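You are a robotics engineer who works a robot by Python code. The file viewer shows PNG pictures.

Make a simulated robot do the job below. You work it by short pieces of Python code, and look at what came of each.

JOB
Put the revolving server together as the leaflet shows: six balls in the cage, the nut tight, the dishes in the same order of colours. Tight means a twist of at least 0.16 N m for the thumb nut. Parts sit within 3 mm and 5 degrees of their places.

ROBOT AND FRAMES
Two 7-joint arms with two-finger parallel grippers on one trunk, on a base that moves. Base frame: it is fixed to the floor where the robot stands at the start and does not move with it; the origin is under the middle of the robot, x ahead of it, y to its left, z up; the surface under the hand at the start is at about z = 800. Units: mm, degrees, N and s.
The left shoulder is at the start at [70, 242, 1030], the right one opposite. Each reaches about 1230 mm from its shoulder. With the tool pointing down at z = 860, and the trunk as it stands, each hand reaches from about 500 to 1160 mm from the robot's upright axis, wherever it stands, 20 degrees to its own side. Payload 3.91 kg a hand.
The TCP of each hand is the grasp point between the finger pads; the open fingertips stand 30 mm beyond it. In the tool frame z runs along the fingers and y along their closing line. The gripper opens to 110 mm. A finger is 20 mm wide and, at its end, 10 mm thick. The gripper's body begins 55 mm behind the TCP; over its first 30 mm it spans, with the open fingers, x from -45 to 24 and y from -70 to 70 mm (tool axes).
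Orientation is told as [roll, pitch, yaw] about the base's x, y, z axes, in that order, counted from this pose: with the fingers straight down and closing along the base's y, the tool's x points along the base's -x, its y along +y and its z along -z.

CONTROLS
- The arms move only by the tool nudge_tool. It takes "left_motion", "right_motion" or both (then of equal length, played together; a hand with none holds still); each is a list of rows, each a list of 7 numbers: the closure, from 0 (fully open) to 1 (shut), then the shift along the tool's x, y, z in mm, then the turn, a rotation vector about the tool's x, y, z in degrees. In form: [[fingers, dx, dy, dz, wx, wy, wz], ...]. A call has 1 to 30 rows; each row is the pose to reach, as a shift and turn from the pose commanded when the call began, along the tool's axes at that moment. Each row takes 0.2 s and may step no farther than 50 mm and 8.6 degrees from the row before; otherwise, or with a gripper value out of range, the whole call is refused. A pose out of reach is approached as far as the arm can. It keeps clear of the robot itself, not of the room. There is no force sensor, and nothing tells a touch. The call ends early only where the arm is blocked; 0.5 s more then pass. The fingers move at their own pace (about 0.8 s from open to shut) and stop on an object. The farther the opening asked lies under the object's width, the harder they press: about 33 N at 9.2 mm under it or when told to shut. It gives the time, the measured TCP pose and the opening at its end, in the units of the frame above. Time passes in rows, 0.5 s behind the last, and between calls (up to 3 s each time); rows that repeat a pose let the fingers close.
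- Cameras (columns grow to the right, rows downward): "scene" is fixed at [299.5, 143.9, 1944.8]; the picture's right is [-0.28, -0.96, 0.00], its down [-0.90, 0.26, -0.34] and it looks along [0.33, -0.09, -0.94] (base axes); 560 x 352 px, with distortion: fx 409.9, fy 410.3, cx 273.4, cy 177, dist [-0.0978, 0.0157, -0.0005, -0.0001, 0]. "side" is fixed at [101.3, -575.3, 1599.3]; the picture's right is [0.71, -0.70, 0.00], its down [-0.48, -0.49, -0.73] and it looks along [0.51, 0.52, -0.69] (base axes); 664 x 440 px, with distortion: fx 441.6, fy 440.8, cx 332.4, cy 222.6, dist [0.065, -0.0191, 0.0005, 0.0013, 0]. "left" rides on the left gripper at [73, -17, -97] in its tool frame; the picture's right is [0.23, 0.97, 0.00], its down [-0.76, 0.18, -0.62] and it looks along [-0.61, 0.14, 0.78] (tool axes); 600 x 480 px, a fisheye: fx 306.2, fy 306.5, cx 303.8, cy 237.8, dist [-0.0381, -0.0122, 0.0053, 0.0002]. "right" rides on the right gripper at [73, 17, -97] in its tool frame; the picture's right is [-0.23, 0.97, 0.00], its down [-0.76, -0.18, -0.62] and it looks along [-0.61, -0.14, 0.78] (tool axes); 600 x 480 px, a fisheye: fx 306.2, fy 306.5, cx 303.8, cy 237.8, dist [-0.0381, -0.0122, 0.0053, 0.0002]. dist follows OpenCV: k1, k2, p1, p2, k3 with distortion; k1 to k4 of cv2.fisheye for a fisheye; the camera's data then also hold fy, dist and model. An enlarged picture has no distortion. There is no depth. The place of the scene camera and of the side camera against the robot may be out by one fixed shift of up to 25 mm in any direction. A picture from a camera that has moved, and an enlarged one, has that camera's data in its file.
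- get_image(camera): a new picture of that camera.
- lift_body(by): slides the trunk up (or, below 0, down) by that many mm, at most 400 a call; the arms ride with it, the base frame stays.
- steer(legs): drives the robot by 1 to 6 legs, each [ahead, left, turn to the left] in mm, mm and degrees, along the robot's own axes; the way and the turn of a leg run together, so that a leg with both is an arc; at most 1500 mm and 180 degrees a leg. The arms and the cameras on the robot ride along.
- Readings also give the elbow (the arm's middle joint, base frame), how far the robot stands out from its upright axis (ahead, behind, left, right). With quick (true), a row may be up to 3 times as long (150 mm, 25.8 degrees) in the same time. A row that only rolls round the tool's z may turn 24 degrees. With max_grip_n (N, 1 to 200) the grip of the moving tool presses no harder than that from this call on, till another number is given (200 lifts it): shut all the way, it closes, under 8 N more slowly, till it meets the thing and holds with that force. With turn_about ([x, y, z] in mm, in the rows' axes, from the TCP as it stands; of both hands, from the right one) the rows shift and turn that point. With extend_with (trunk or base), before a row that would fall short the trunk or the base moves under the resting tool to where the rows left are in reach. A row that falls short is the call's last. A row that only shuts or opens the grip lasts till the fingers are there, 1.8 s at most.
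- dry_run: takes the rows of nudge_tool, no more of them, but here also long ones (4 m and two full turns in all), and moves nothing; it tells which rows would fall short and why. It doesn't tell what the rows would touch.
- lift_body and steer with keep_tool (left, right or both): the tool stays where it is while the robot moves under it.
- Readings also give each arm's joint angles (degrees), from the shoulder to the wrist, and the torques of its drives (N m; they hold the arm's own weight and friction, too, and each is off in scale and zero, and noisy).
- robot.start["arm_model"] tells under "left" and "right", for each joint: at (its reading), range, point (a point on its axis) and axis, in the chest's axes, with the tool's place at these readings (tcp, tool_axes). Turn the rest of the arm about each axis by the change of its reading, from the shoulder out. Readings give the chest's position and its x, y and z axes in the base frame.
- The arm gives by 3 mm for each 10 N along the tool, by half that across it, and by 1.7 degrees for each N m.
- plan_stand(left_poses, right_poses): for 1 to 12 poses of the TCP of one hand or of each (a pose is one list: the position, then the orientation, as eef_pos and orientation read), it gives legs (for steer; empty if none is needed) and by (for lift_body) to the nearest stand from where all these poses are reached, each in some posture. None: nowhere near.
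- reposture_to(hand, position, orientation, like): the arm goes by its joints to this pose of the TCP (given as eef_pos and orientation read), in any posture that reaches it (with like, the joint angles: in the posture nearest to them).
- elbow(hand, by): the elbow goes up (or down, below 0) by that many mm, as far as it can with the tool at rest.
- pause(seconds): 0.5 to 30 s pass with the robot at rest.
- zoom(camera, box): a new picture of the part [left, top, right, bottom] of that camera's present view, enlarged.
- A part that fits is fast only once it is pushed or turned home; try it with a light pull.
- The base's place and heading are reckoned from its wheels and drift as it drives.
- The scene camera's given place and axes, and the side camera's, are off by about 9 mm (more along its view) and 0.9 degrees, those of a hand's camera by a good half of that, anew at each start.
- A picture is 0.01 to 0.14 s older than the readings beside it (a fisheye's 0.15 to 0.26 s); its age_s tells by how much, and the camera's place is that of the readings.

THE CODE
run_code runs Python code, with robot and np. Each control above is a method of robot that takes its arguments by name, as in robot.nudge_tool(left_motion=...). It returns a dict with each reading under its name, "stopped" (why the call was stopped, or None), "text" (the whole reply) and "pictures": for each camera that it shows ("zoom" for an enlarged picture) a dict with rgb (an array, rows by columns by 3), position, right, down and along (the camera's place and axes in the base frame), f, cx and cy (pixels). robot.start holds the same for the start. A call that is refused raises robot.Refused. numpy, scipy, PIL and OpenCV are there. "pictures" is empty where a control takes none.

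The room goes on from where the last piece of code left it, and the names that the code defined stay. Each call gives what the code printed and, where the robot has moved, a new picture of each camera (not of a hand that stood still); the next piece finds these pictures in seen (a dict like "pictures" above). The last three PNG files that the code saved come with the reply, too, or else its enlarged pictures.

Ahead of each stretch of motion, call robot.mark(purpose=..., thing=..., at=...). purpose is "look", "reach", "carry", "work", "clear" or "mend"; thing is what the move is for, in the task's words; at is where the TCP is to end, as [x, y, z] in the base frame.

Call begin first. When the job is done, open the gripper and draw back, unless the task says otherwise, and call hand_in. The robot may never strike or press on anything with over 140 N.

Request:
begin()

```text
The code runs in /workdir/runs/start0.
time_s: 0.0
left_eef_pos: [834.0, 300.9, 1146.4]
left_orientation: [0.1, 0.0, 0.0]
left_grip_width: 110.0
left_joint angles: [101.5, 43.6, -72.6, 85.2, 96.5, -115.4, 44.3]
left_joint torques: [44.7, -2.87, 18.5, -4.06, 0.19, -0.11, -0.23]
left_elbow: [476.2, 589.1, 1122.7]
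right_eef_pos: [714.3, -399.2, 1047.6]
right_orientation: [0.0, 0.1, 0.0]
right_grip_width: 110.0
right_joint angles: [85.9, 60.4, -60.3, 105.9, -84.9, 115.3, -133.9]
right_joint torques: [39.94, 1.26, 13.28, -2.17, 0.28, 0.01, -0.27]
right_elbow: [367.1, -697.6, 1025.1]
trunk travel left (down, up): [-475.0, 465.0]
robot x, y, heading: [1.3, -1.2, -0.1]
stands out: [901.0, 270.0, 682.0, 793.0]
chest position: [10.1, -0.5, 1030.0]
chest axes: [[1.0, 0.0, -0.0097], [0.0, 1.0, 0.0009], [0.0097, -0.0009, 1.0]]
at 0 s; pictures: scene, right, left, side
```

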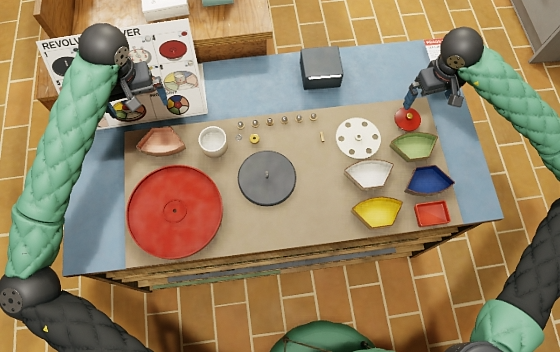

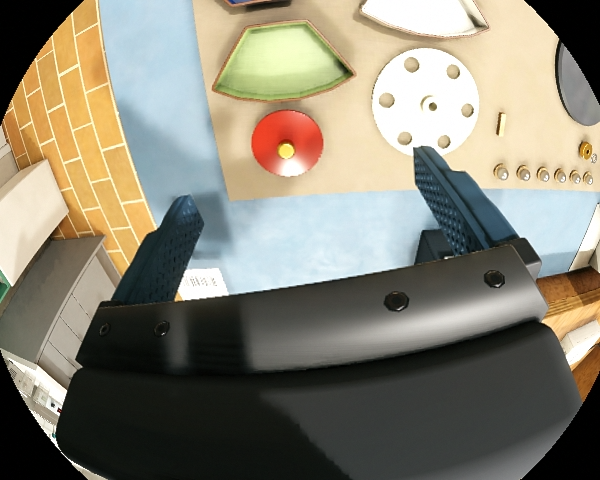

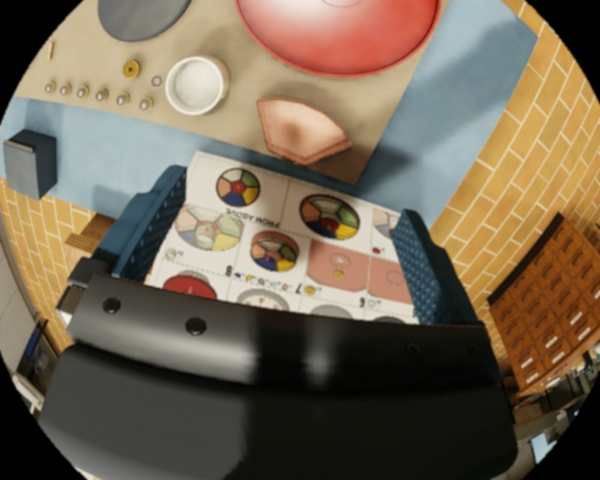

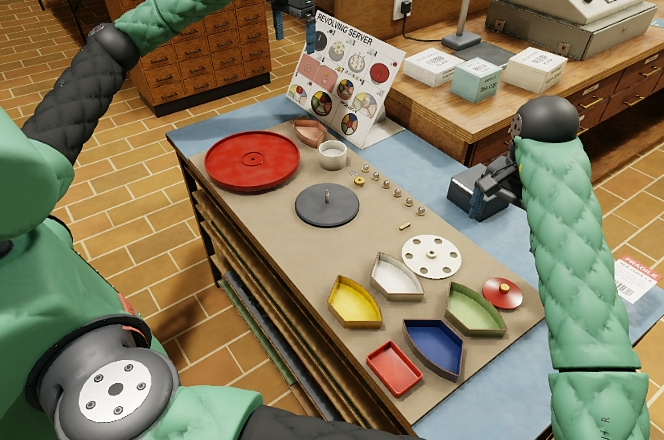

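```python
from PIL import Image
import cv2, json
def save(p,name,scale=1):
    im=Image.fromarray(p['rgb'] if isinstance(p,dict) else p)
    if scale!=1: im=im.resize((int(im.width*scale),int(im.height*scale)),Image.LANCZOS)
    im.save(name)
print(robot.start.keys())
print(robot.start['arm_model'])
z=robot.zoom(camera='side',box=[280,0,410,150]); p=z['pictures']['zoom']; print(p['rgb'].shape, {k:v for k,v in p.items() if k!='rgb'}); save(p,'a.png')
z=robot.zoom(camera='scene',box=[30,20,215,135]); p=z['pictures']['zoom']; print(p['rgb'].shape);save(p,'b.png')
z=robot.zoom(camera='left',box=[140,140,430,340]); p=z['pictures']['zoom']; print(p['rgb'].shape);save(p,'c.png')
```

```text
dict_keys(['stopped', 'text', 'time_s', 'left_eef_pos', 'left_orientation', 'left_grip_width', 'left_joint angles', 'left_joint torques', 'left_elbow', 'right_eef_pos', 'right_orientation', 'right_grip_width', 'right_joint angles', 'right_joint torques', 'right_elbow', 'trunk travel left (down, up)', 'robot x, y, heading', 'stands out', 'chest position', 'chest axes', 'pictures', 'arm_model'])
{'left': {'at': [101.52, 43.57, -72.65, 85.19, 96.53, -115.4, 44.34], 'range': [[-66.0, 170.0], [-23.0, 147.0], [-147.0, 147.0], [2.0, 144.0], [-164.0, 164.0], [-115.0, 115.0], [-172.0, 172.0]], 'point': [[60.0, 156.8, 1.2], [60.0, 243.4, 1.1], [174.9, 355.2, 25.6], [464.7, 590.5, 98.7], [591.1, 517.4, 173.4], [807.7, 303.2, 323.1], [808.7, 303.1, 268.2]], 'axis': [[0.0, -1.0, 0.0009], [-0.2092, 0.0008, 0.9779], [-0.7085, -0.6893, -0.151], [0.4007, -0.2169, -0.8902], [-0.6382, 0.631, -0.441], [-0.6987, -0.7153, -0.0125], [-0.0184, 0.0005, 0.9998]], 'slides': [False, False, False, False, False, False, False], 'tcp': [811.2, 303.1, 133.2], 'tool_axes': [[-0.9998, -0.0002, -0.0184], [-0.0002, 1.0, -0.0005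], [0.0184, -0.0005, -0.9998]]}, 'right': {'at': [85.86, 60.38, -60.33, 105.92, -84.94, 115.28, -133.95], 'range': [[-66.0, 170.0], [-23.0, 147.0], [-147.0, 147.0], [2.0, 144.0], [-164.0, 164.0], [-115.0, 115.0], [-172.0, 172.0]], 'point': [[60.0, -155.0, 1.5], [60.0, -241.6, 1.5], [140.0, -382.6, -3.3], [355.9, -695.8, 1.8], [480.5, -618.3, 75.2], [690.7, -397.0, 223.7], [691.7, -397.1, 168.7]], 'axis': [[0.0, -1.0, 0.0009], [-0.0625, -0.0009, -0.998], [0.4933, -0.8693, -0.0301], [-0.3751, -0.2439, 0.8943], [0.6194, 0.6519, 0.4375], [-0.72, 0.6938, -0.0143], [0.0184, -0.0015, -0.9998]], 'slides': [False, False, False, False, False, False, False], 'tcp': [694.2, -397.3, 33.7], 'tool_axes': [[-0.9998, -0.0003, -0.0184], [-0.0003, 1.0, -0.0015], [0.0184, -0.0015, -0.9998]]}}
(441, 664, 3) {'position': array([ 101.3, -575.3, 1599.3]), 'right': array([ 0.7141, -0.7   ,  0.    ]), 'down': array([-0.4805, -0.4901, -0.7273]), 'along': array([ 0.5091,  0.5193, -0.6864]), 'f': 1320.0, 'cx': 294.5, 'cy': 657.1, 'age_s': 0.048}
(350, 560, 3)
(600, 600, 3)
at 0 s; pictures: a.png, b.png, c.png
```

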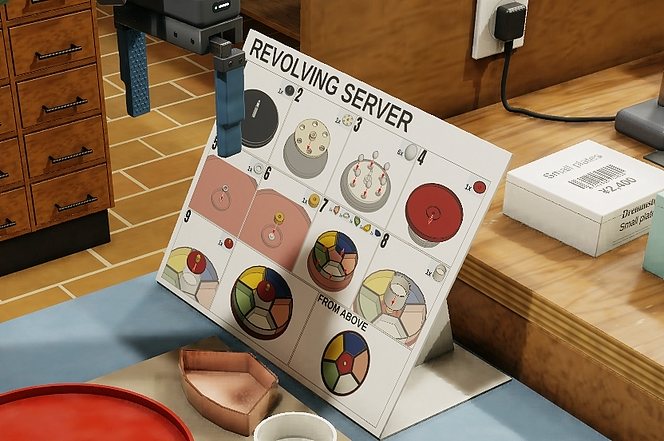

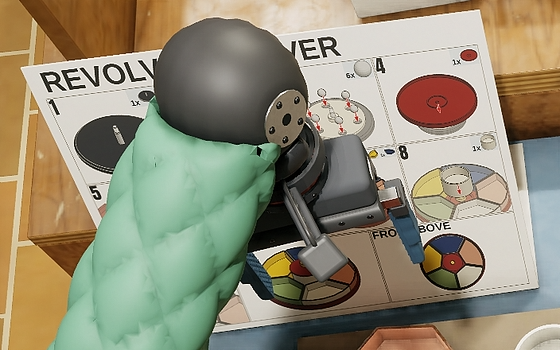

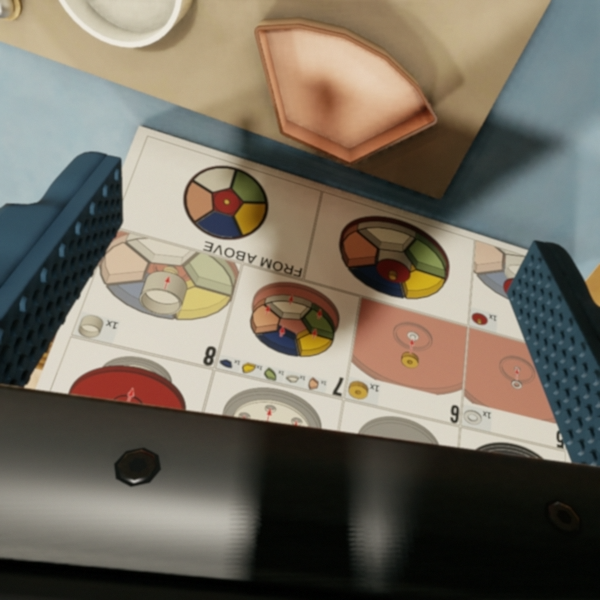

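```python
def zoom(cam,box,name=None,scale=1):
    p=robot.zoom(camera=cam,box=[int(b) for b in box])['pictures']['zoom']
    if name: save(p,name,scale)
    return p
zoom('side',[305,20,395,80],'a.png',1.5)
zoom('side',[285,50,375,110],'b.png',1.5)
zoom('side',[300,80,390,145],'c.png',1.5)
```

```text
at 0 s; pictures: a.png, b.png, c.png
```

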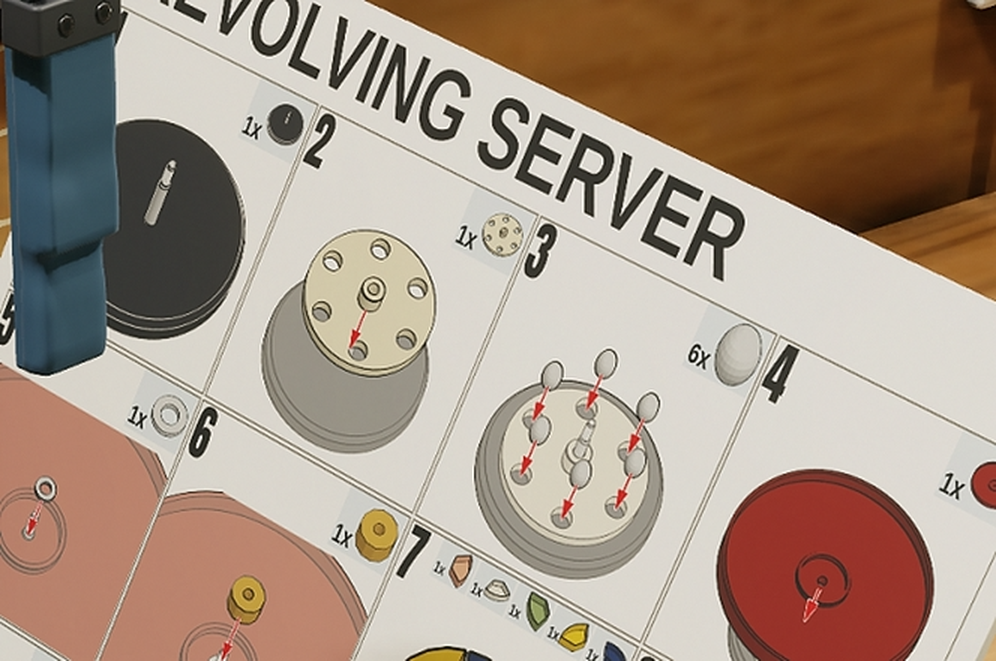

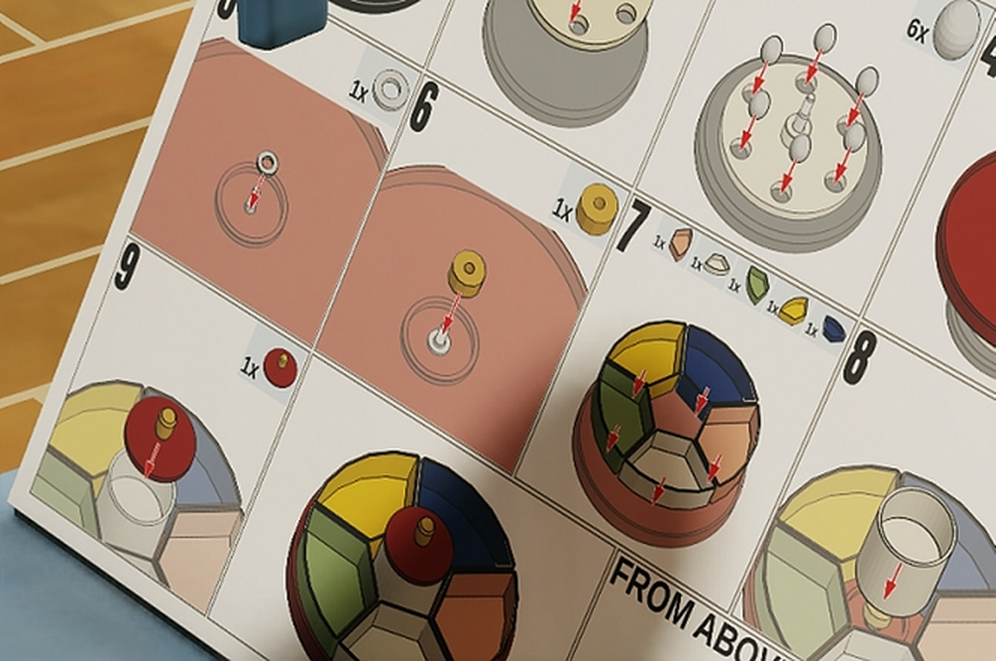

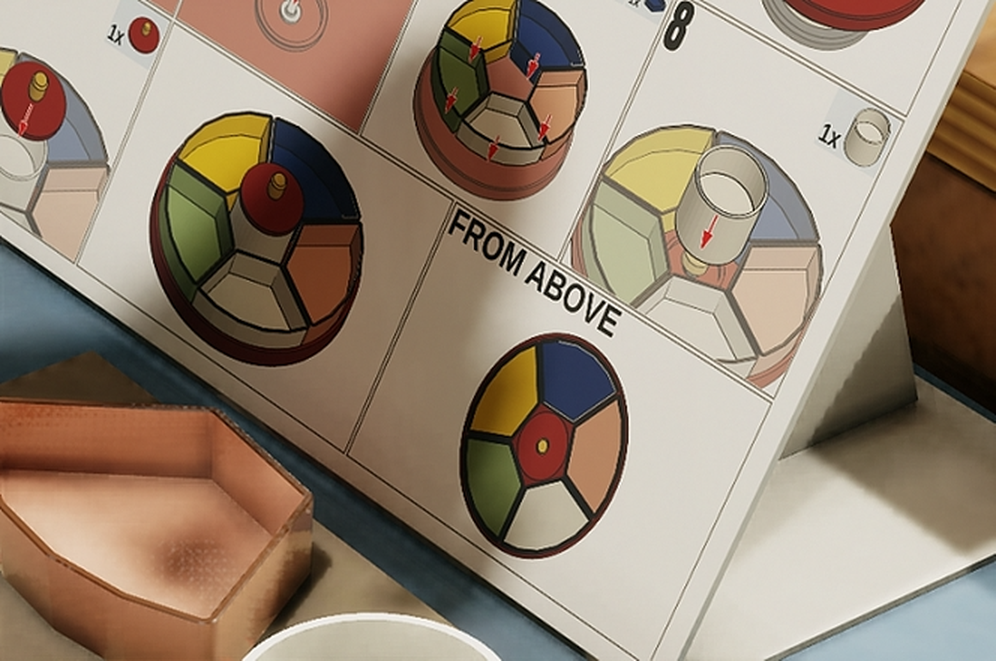

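```python
zoom('side',[285,130,435,240],'a.png',1.5)
zoom('side',[390,210,540,320],'b.png',1.5)
zoom('side',[195,110,345,210],'c.png',1.5)
```

```text
at 0 s; pictures: a.png, b.png, c.png
```

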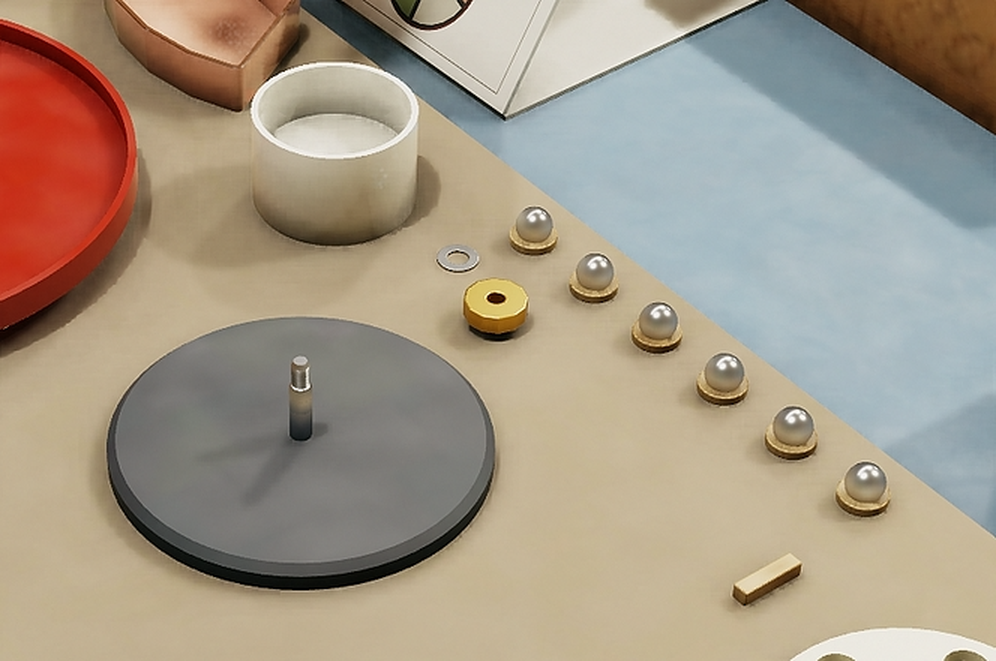

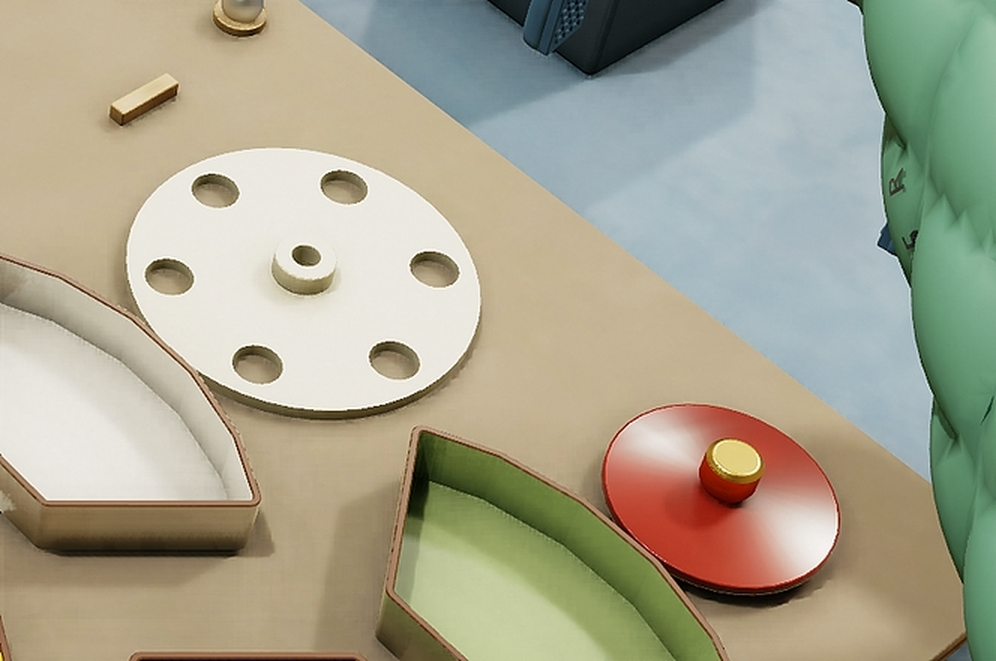

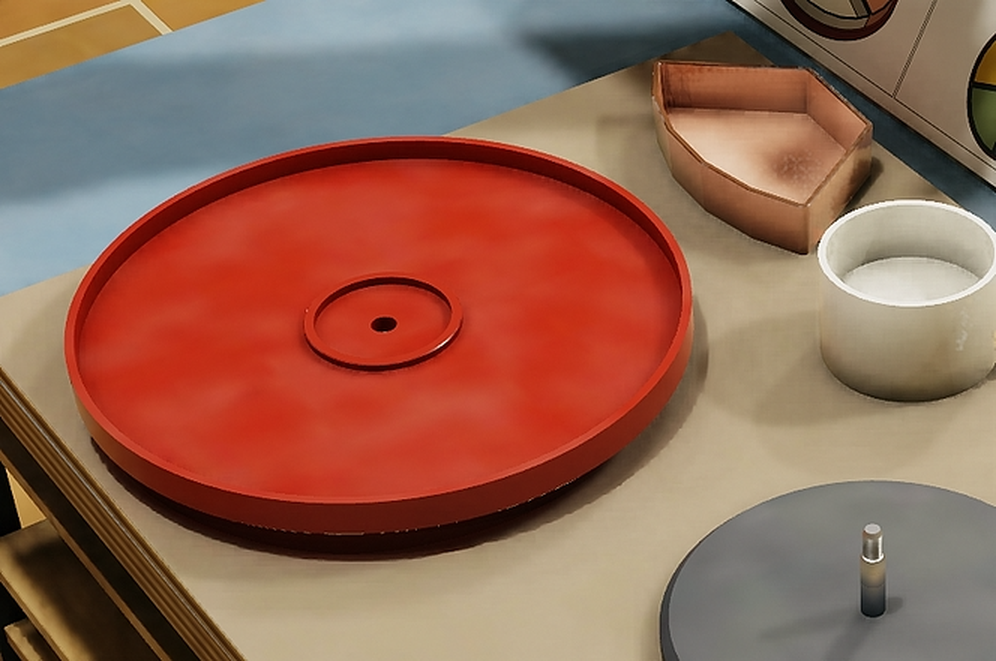

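```python
zoom('scene',[190,105,340,215],'a.png',1.7)
zoom('scene',[320,95,470,235],'b.png',1.7)
zoom('scene',[110,115,260,265],'c.png',1.7)
```

```text
at 0 s; pictures: a.png, b.png, c.png
```

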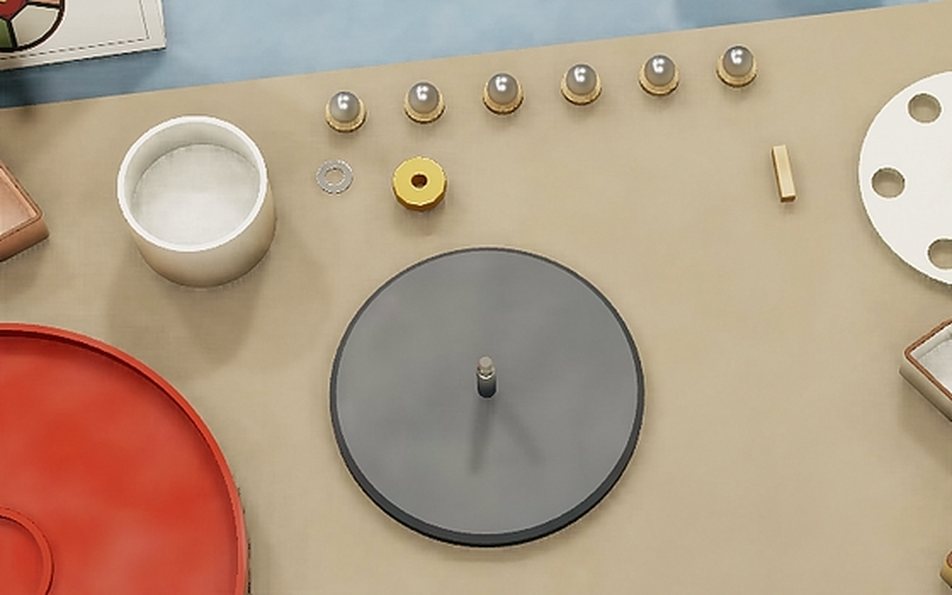

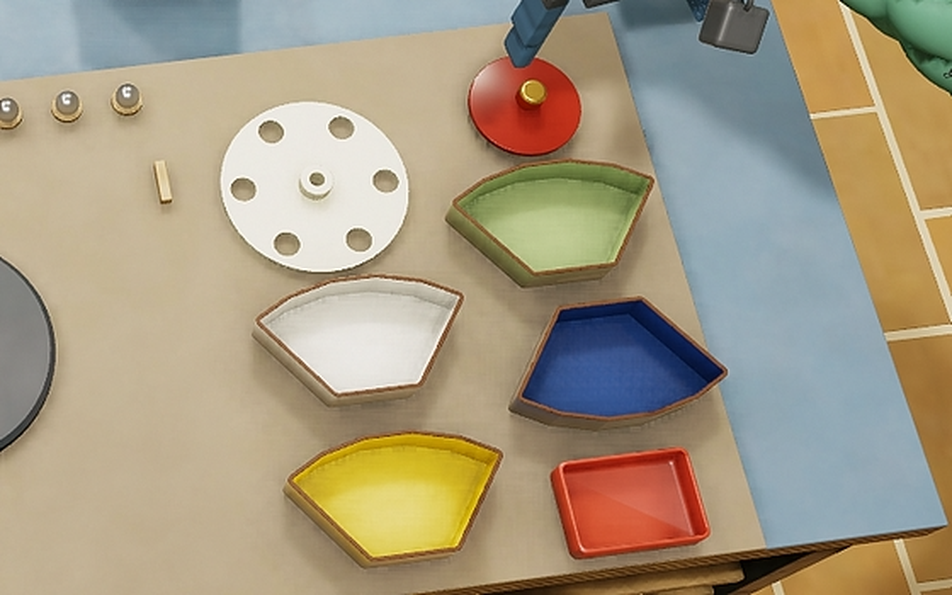

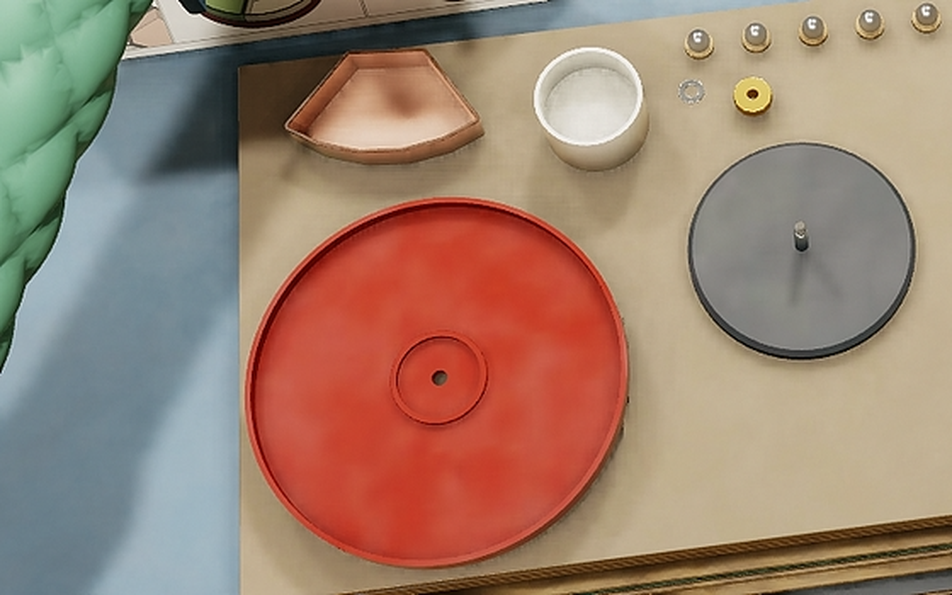

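```python
zoom('side',[340,155,385,195],'a.png',1.5)
zoom('side',[305,175,350,210],'b.png',1.5)
p=zoom('left',[100,40,200,125],'c.png',1.5)
print({k:v for k,v in p.items() if k!='rgb'})
for c in ['scene','side','left','right']:
    print(c,{k:v for k,v in robot.start['pictures'][c].items() if k!='rgb'})
```

```text
{'position': array([ 760.6,  285.4, 1243.8]), 'right': array([-0.2268,  0.9739,  0.0014]), 'down': array([0.7629, 0.1767, 0.6219]), 'along': array([ 0.6054,  0.1422, -0.7831]), 'f': 899.5, 'cx': 937.0, 'cy': 937.4, 'age_s': 0.16}
scene {'position': array([ 299.5,  143.9, 1944.8]), 'right': array([-0.2767, -0.961 ,  0.    ]), 'down': array([-0.904 ,  0.2603, -0.339 ]), 'along': array([ 0.3258, -0.0938, -0.9408]), 'f': 409.9, 'cx': 273.4, 'cy': 177.0, 'fy': 410.3, 'dist': array([-0.0978,  0.0157, -0.0005, -0.0001,  0.    ]), 'model': 'radial', 'age_s': 0.036}
side {'position': array([ 101.3, -575.3, 1599.3]), 'right': array([ 0.7141, -0.7   ,  0.    ]), 'down': array([-0.4805, -0.4901, -0.7273]), 'along': array([ 0.5091,  0.5193, -0.6864]), 'f': 441.6, 'cx': 332.4, 'cy': 222.6, 'fy': 440.8, 'dist': array([ 0.065 , -0.0191,  0.0005,  0.0013,  0.    ]), 'model': 'radial', 'age_s': 0.048}
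left {'position': array([ 760.6,  285.4, 1243.8]), 'right': array([-0.2268,  0.9739,  0.0014]), 'down': array([0.7629, 0.1767, 0.6219]), 'along': array([ 0.6054,  0.1422, -0.7831]), 'f': 306.2, 'cx': 303.8, 'cy': 237.8, 'fy': 306.5, 'dist': array([-0.0381, -0.0122,  0.0053,  0.0002]), 'model': 'fisheye', 'age_s': 0.16}
right {'position': array([ 642.2, -382.5, 1144.9]), 'right': array([ 2.286e-01,  9.735e-01, -8.000e-04]), 'down': array([ 0.7623, -0.1785,  0.6221]), 'along': array([ 0.6054, -0.1428, -0.7829]), 'f': 306.2, 'cx': 303.8, 'cy': 237.8, 'fy': 306.5, 'dist': array([-0.0381, -0.0122,  0.0053,  0.0002]), 'model': 'fisheye', 'age_s': 0.184}
at 0 s; pictures: a.png, b.png, c.png
```

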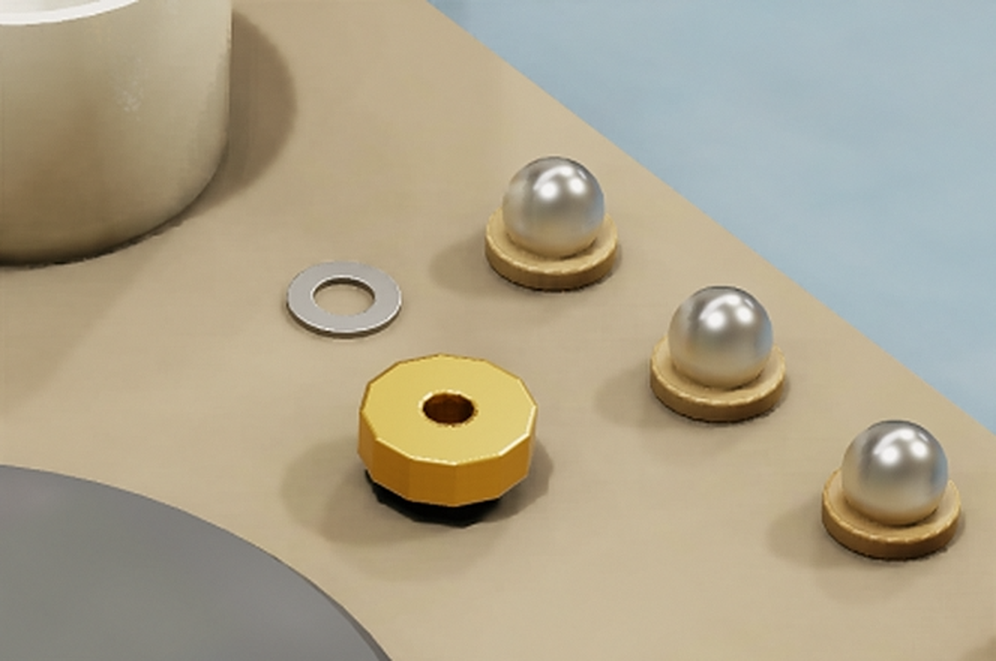

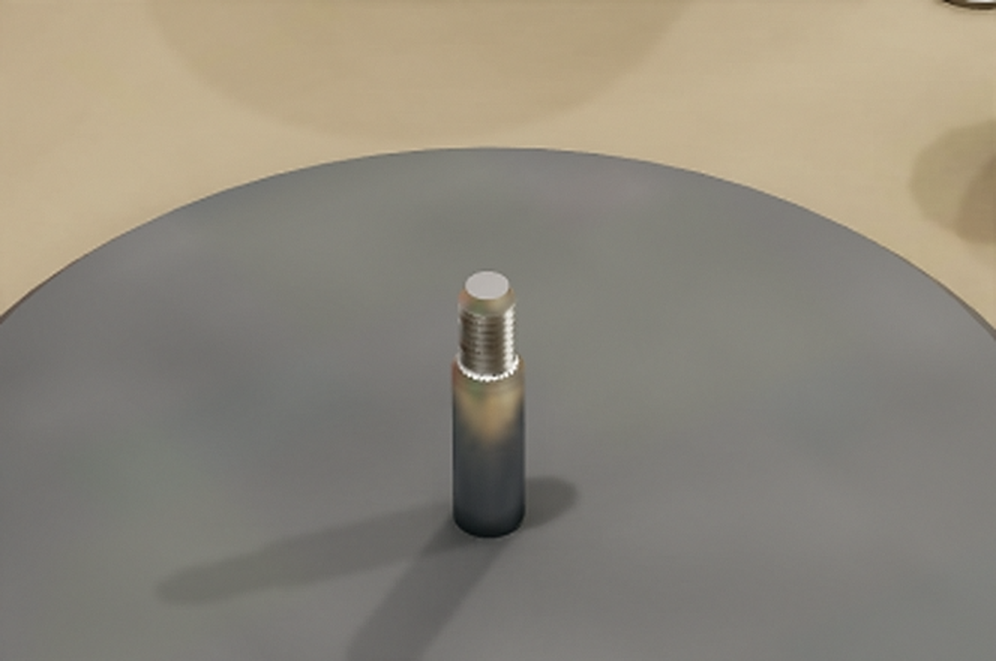

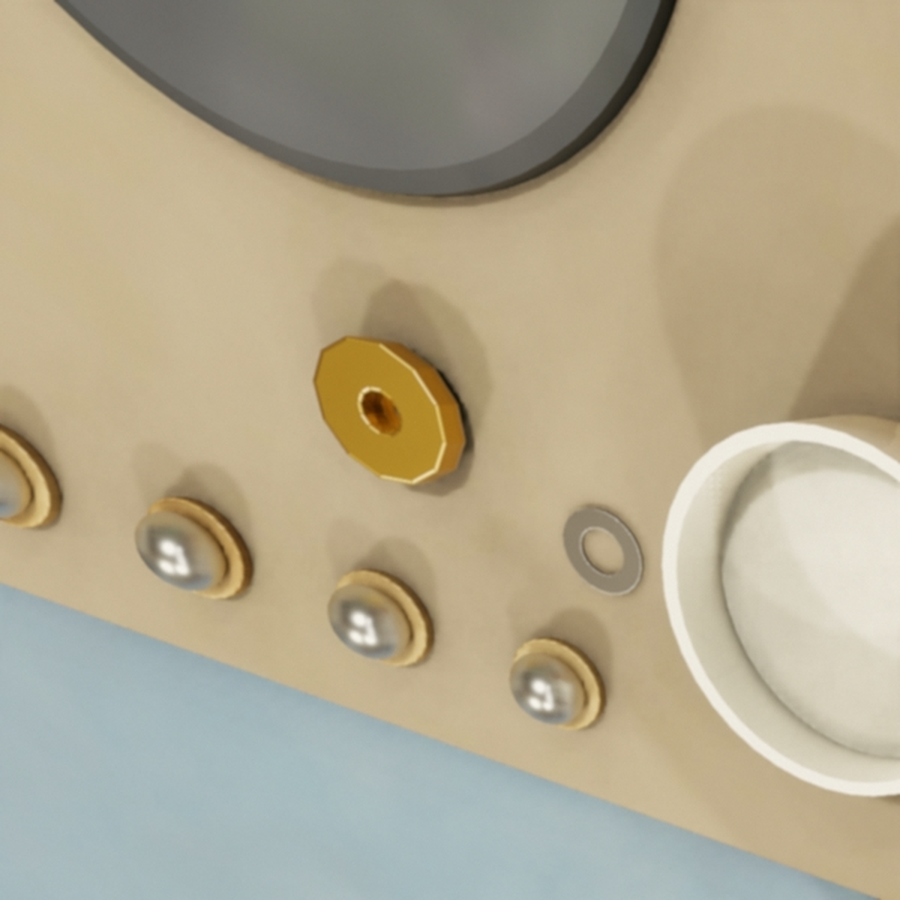

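```python
lib = r'''
import numpy as np, cv2, pickle
from PIL import Image, ImageDraw
from scipy.spatial.transform import Rotation as Rot
from scipy.optimize import least_squares
from scipy import ndimage as ndi
R0=np.diag([-1.,1,-1])
def Rof(o): return Rot.from_euler('xyz',o,degrees=True).as_matrix()@R0
def oriof(R): return Rot.from_matrix(R@R0.T).as_euler('xyz',degrees=True)
def camR(p): return np.array([p['right'],p['down'],p['along']]).T
def proj(p,X):
    X=np.asarray(X,float); c=(X-p['position'])@camR(p)
    x=c[...,0]/c[...,2]; y=c[...,1]/c[...,2]
    m=p.get('model'); fy=p.get('fy',p['f'])
    if m=='radial':
        k1,k2,p1,p2,k3=p['dist']; r2=x*x+y*y; d=1+k1*r2+k2*r2**2+k3*r2**3
        x,y=x*d+2*p1*x*y+p2*(r2+2*x*x), y*d+p1*(r2+2*y*y)+2*p2*x*y
    elif m=='fisheye':
        r=np.hypot(c[...,0],c[...,1]); t=np.arctan2(r,c[...,2]); k=p['dist']
        td=t*(1+k[0]*t**2+k[1]*t**4+k[2]*t**6+k[3]*t**8); s=td/np.maximum(r,1e-9)
        x=c[...,0]*s; y=c[...,1]*s
    return np.stack([x*p['f']+p['cx'],y*fy+p['cy']],-1)
def ray(p,uv):
    uv=np.asarray(uv,float); fy=p.get('fy',p['f'])
    x=(uv[...,0]-p['cx'])/p['f']; y=(uv[...,1]-p['cy'])/fy; m=p.get('model')
    if m=='radial':
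        k1,k2,p1,p2,k3=p['dist']; x0,y0=x,y
        for i in range(20):
            r2=x*x+y*y; d=1+k1*r2+k2*r2**2+k3*r2**3
            x,y=(x0-2*p1*x*y-p2*(r2+2*x*x))/d,(y0-p1*(r2+2*y*y)-2*p2*x*y)/d
        c=np.stack([x,y,np.ones_like(x)],-1)
    elif m=='fisheye':
        td=np.hypot(x,y); t=td.copy(); k=p['dist']
        for i in range(20): t=td/(1+k[0]*t**2+k[1]*t**4+k[2]*t**6+k[3]*t**8)
        s=np.sin(t)/np.maximum(td,1e-9); c=np.stack([x*s,y*s,np.cos(t)],-1)
    else: c=np.stack([x,y,np.ones_like(x)],-1)
    d=c@camR(p).T
    return d/np.linalg.norm(d,axis=-1,keepdims=True)
def onz(p,uv,z):
    d=ray(p,uv); t=(z-p['position'][2])/d[...,2]
    return p['position']+d*t[...,None]
def tri(obs):
    A=np.zeros((3,3)); b=np.zeros(3)
    for p,uv in obs:
        d=ray(p,uv); M=np.eye(3)-np.outer(d,d); A+=M; b+=M@p['position']
    X=np.linalg.solve(A,b)
    return X,[float(np.linalg.norm(np.cross(X-p['position'],ray(p,uv)))) for p,uv in obs]
def ortho(p,cx,cy,z,half,res):
    n=int(2*half/res); a=(np.arange(n)-(n-1)/2)*res
    X=np.stack([cx-a[:,None]+0*a[None,:],cy-a[None,:]+0*a[:,None],np.full((n,n),float(z))],-1)
    uv=proj(p,X).astype(np.float32)
    return cv2.remap(p['rgb'],uv[...,0],uv[...,1],cv2.INTER_CUBIC)
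def grid(im,cx,cy,half,res,step=10):
    I=Image.fromarray(im); d=ImageDraw.Draw(I,'RGBA'); n=im.shape[0]
    for x in np.arange(np.ceil((cx-half)/step)*step,cx+half,step):
        r=(cx-x)/res+(n-1)/2; d.line([0,r,n,r],fill=(0,255,255,70)); d.text((2,r),str(int(x)),fill=(0,0,255,255))
    for y in np.arange(np.ceil((cy-half)/step)*step,cy+half,step):
        c=(cy-y)/res+(n-1)/2; d.line([c,0,c,n],fill=(0,255,255,70)); d.text((c+1,2),str(int(y)),fill=(0,0,255,255))
    return np.array(I)
def circ(c,r,n=120,a0=0,a1=360):
    a=np.radians(np.linspace(a0,a1,n,endpoint=False)); return np.stack([c[0]+r*np.cos(a),c[1]+r*np.sin(a),np.full(n,float(c[2]))],-1)
def draw(p,pts,scale=1,col=(0,255,0),rad=0.8):
    I=Image.fromarray(p['rgb']); 
    if scale!=1: I=I.resize((int(I.width*scale),int(I.height*scale)),Image.LANCZOS)
    d=ImageDraw.Draw(I)
    for X in pts:
        for u,v in (proj(p,np.atleast_2d(X))+0.5)*scale-0.5: d.ellipse([u-rad,v-rad,u+rad,v+rad],fill=col)
    return np.array(I)
def mont(ims,cols):
    h=max(i.shape[0] for i in ims); w=max(i.shape[1] for i in ims); rows=(len(ims)+cols-1)//cols
    M=np.zeros((rows*h,cols*w,3),np.uint8)
    for k,i in enumerate(ims): M[k//cols*h:k//cols*h+i.shape[0],k%cols*w:k%cols*w+i.shape[1]]=i
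    return M
'''
open('lib.py','w').write(lib); exec(lib)
np.set_printoptions(precision=2,suppress=True,linewidth=160)
S=robot.start['pictures']
# rough triangulation
pts={'b1':{'scene':(240,123.5),'side':(365.5,167.5),'left':(146,104),'right':(588,178)},
'b6':{'scene':(313,116),'side':(420.5,209.5),'left':(50,87),'right':(502,172)},
'nut':{'scene':(254,138),'side':(359,179),'left':(131,69),'right':(586,150)},
'hub':{'scene':(358.5,137),'side':(431.5,253),'right':(432,106)},
'knob':{'scene':(409.5,115),'side':(504,286),'right':(286,150)}}
for k,o in pts.items():
    print(k,tri([(S[c],uv) for c,uv in o.items()]))
    print('   fixed',tri([(S[c],o[c]) for c in ['scene','side']]))
```

```text
b1 (array([882.34,  81.72, 833.36]), [4.075645170420963, 17.713662037823042, 4.925002460608545, 17.109808335853806])
   fixed (array([869.7 ,  81.89, 858.4 ]), [4.806767396424755, 4.80676739642457])
b6 (array([ 849.24, -139.11,  831.91]), [6.734838485153934, 18.78250369512304, 5.642454564397815, 17.451444489456964])
   fixed (array([ 834.5 , -134.9 ,  859.13]), [6.11350667407923, 6.113506674079702])
nut (array([824.9 ,  53.32, 836.86]), [6.676608631476006, 19.253476802021023, 6.949400040562313, 18.102701555720692])
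   fixed (array([811.14,  54.1 , 864.06]), [6.230248754696924, 6.230248754696581])
hub (array([ 738.2 , -250.59,  844.05]), [7.989581987022245, 14.64375181946348, 15.30517893899449])
   fixed (array([ 732.36, -242.75,  859.27]), [6.692870492679662, 6.692870492679728])
knob (array([ 746.11, -413.45,  879.28]), [8.584490916862045, 5.678229006946556, 10.382606725341507])
   fixed (array([ 749.48, -408.32,  877.21]), [4.6737188490530945, 4.6737188490529284])
at 0 s; pictures: none, as the robot has not moved
```

```python
import time
def hires(cam,box,k=4,tile=None):
    """mosaic of enlarged pictures, resampled into the camera's own model at k times"""
    base=robot.get_image(camera=cam)['pictures'][cam]
    H,W=base['rgb'].shape[:2]
    x0,y0,x1,y1=[int(v) for v in box]; x0=max(x0,0);y0=max(y0,0);x1=min(x1,W);y1=min(y1,H)
    if tile is None: tile={'scene':(130,80),'side':(150,100)}.get(cam,(110,110))
    out=cv2.resize(base['rgb'],(W*k,H*k),interpolation=cv2.INTER_CUBIC)
    q=dict(base); q['f']=base['f']*k; q['fy']=base['fy']*k; q['cx']=(base['cx']+0.5)*k-0.5; q['cy']=(base['cy']+0.5)*k-0.5
    nx=int(np.ceil((x1-x0)/tile[0])); ny=int(np.ceil((y1-y0)/tile[1]))
    xs=np.linspace(x0,x1,nx+1).astype(int); ys=np.linspace(y0,y1,ny+1).astype(int)
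    for i in range(nx):
        for j in range(ny):
            b=[max(xs[i]-3,0),max(ys[j]-3,0),min(xs[i+1]+3,W),min(ys[j+1]+3,H)]
            try: z=zoom(cam,b)
            except robot.Refused as e: print('ref',b,e); continue
            u,v=np.meshgrid(np.arange(xs[i]*k,xs[i+1]*k),np.arange(ys[j]*k,ys[j+1]*k))
            d=ray(q,np.stack([u,v],-1)); uv=proj(z,z['position']+d*100).astype(np.float32)
            t=cv2.remap(z['rgb'],uv[...,0],uv[...,1],cv2.INTER_CUBIC)
            ok=(uv[...,0]>1)&(uv[...,1]>1)&(uv[...,0]<z['rgb'].shape[1]-2)&(uv[...,1]<z['rgb'].shape[0]-2)
            sub=out[ys[j]*k:ys[j+1]*k,xs[i]*k:xs[i+1]*k]; sub[ok]=t[ok]
    q['rgb']=out; q['cam']=cam; q['k']=k
    return q
t=time.time()
H0={}
H0['scene']=hires('scene',[115,85,470,275]); print(time.time()-t)
H0['side']=hires('side',[185,105,560,435]); print(time.time()-t)
H0['left']=hires('left',[20,0,460,220]); print(time.time()-t)
H0['right']=hires('right',[180,0,600,210]); print(time.time()-t)
save(H0['scene']['rgb'][85*4:275*4,115*4:470*4],'a.png')
save(H0['left']['rgb'][0:220*4,20*4:460*4],'b.png')
save(H0['right']['rgb'][0:210*4,180*4:600*4],'c.png')
```

```text
11.582519292831421
29.399300813674927
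47.00673794746399
63.75713610649109
at 0 s; pictures: a.png, b.png, c.png
```

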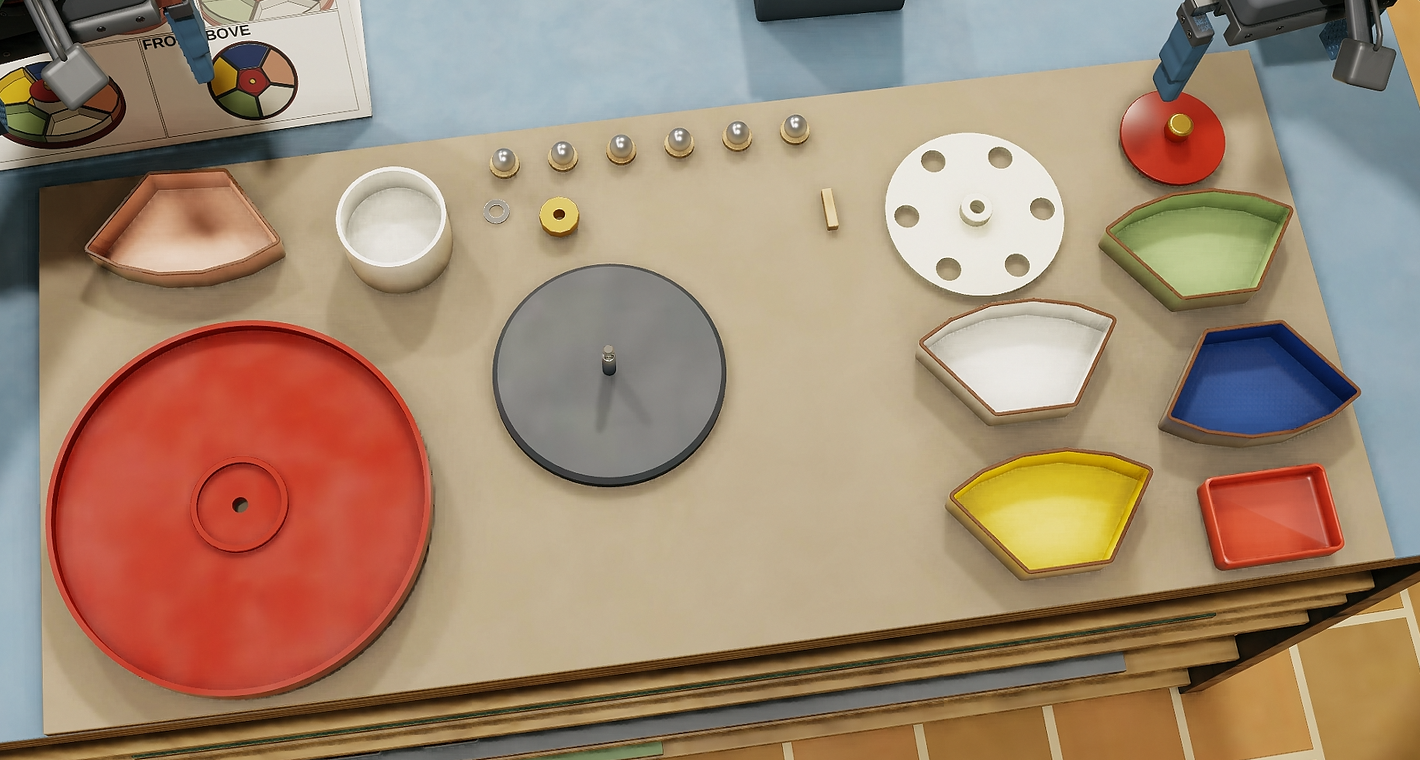

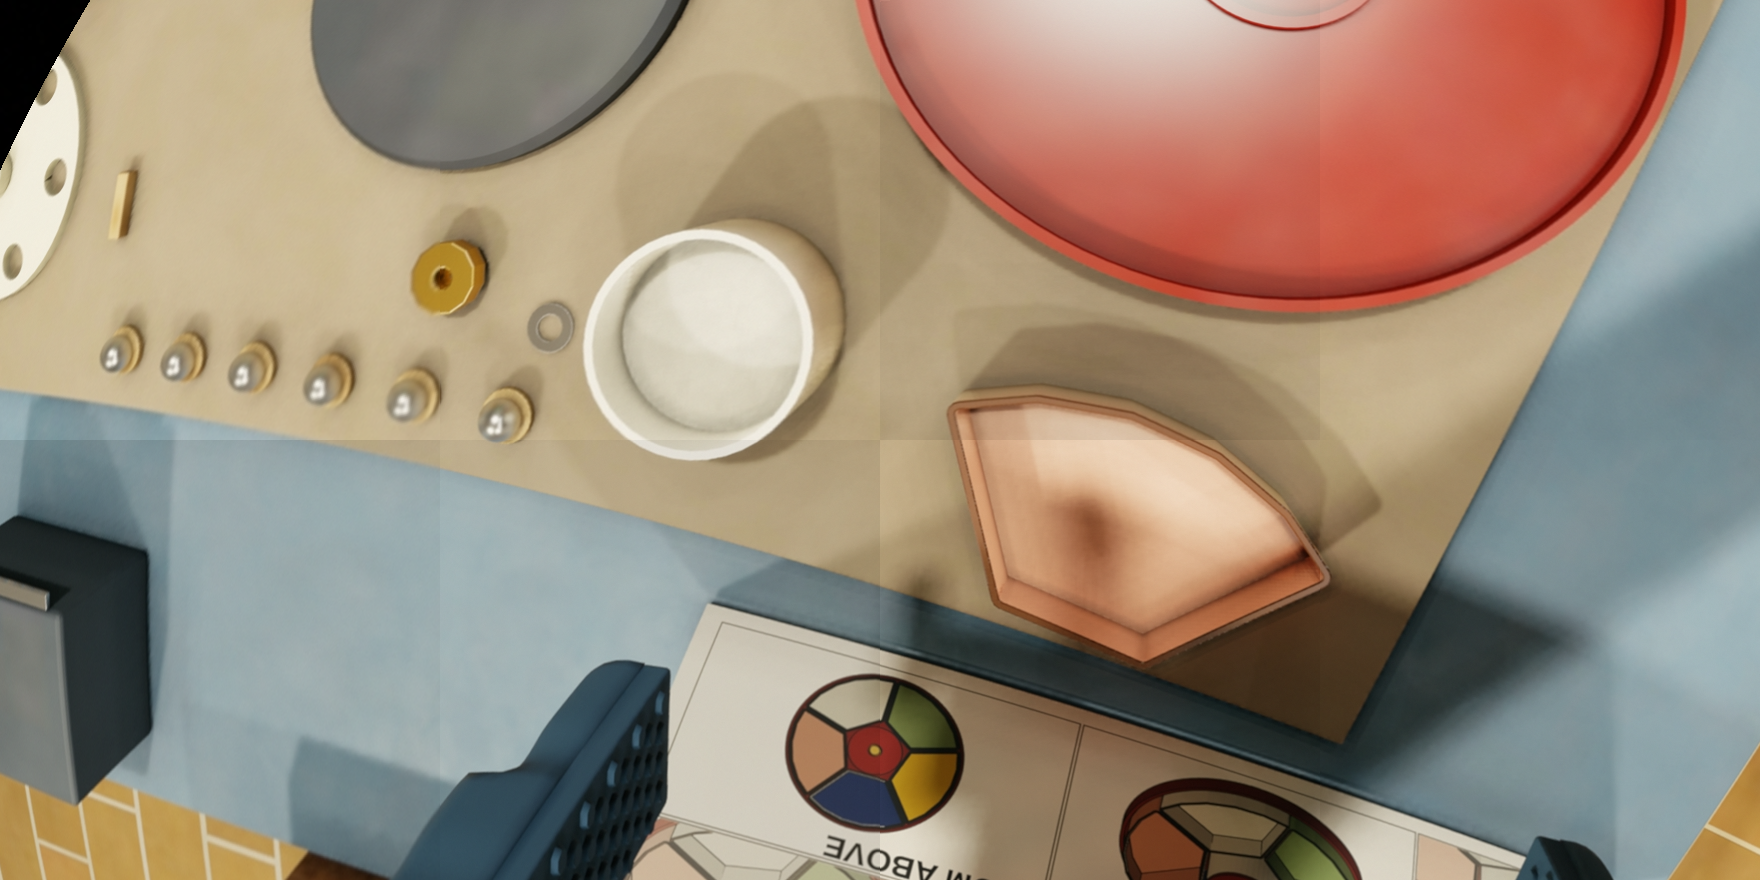

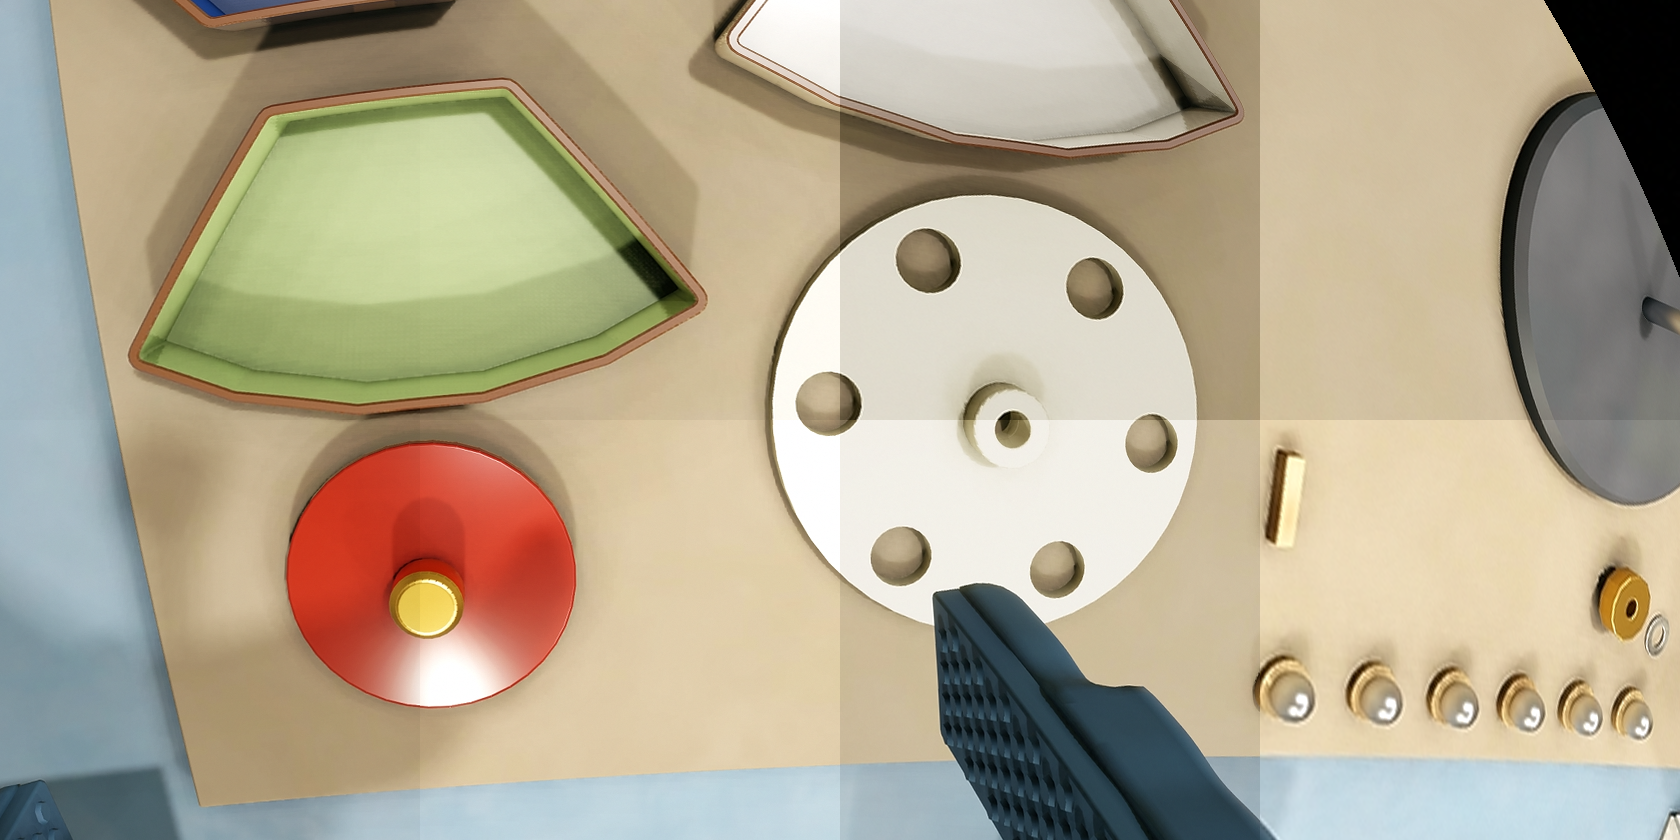

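```python
save(H0['side']['rgb'][105*4:435*4,185*4:560*4],'a.png')
pickle.dump(H0,open('H0.pkl','wb'))
```

```text
at 0 s; pictures: a.png
```

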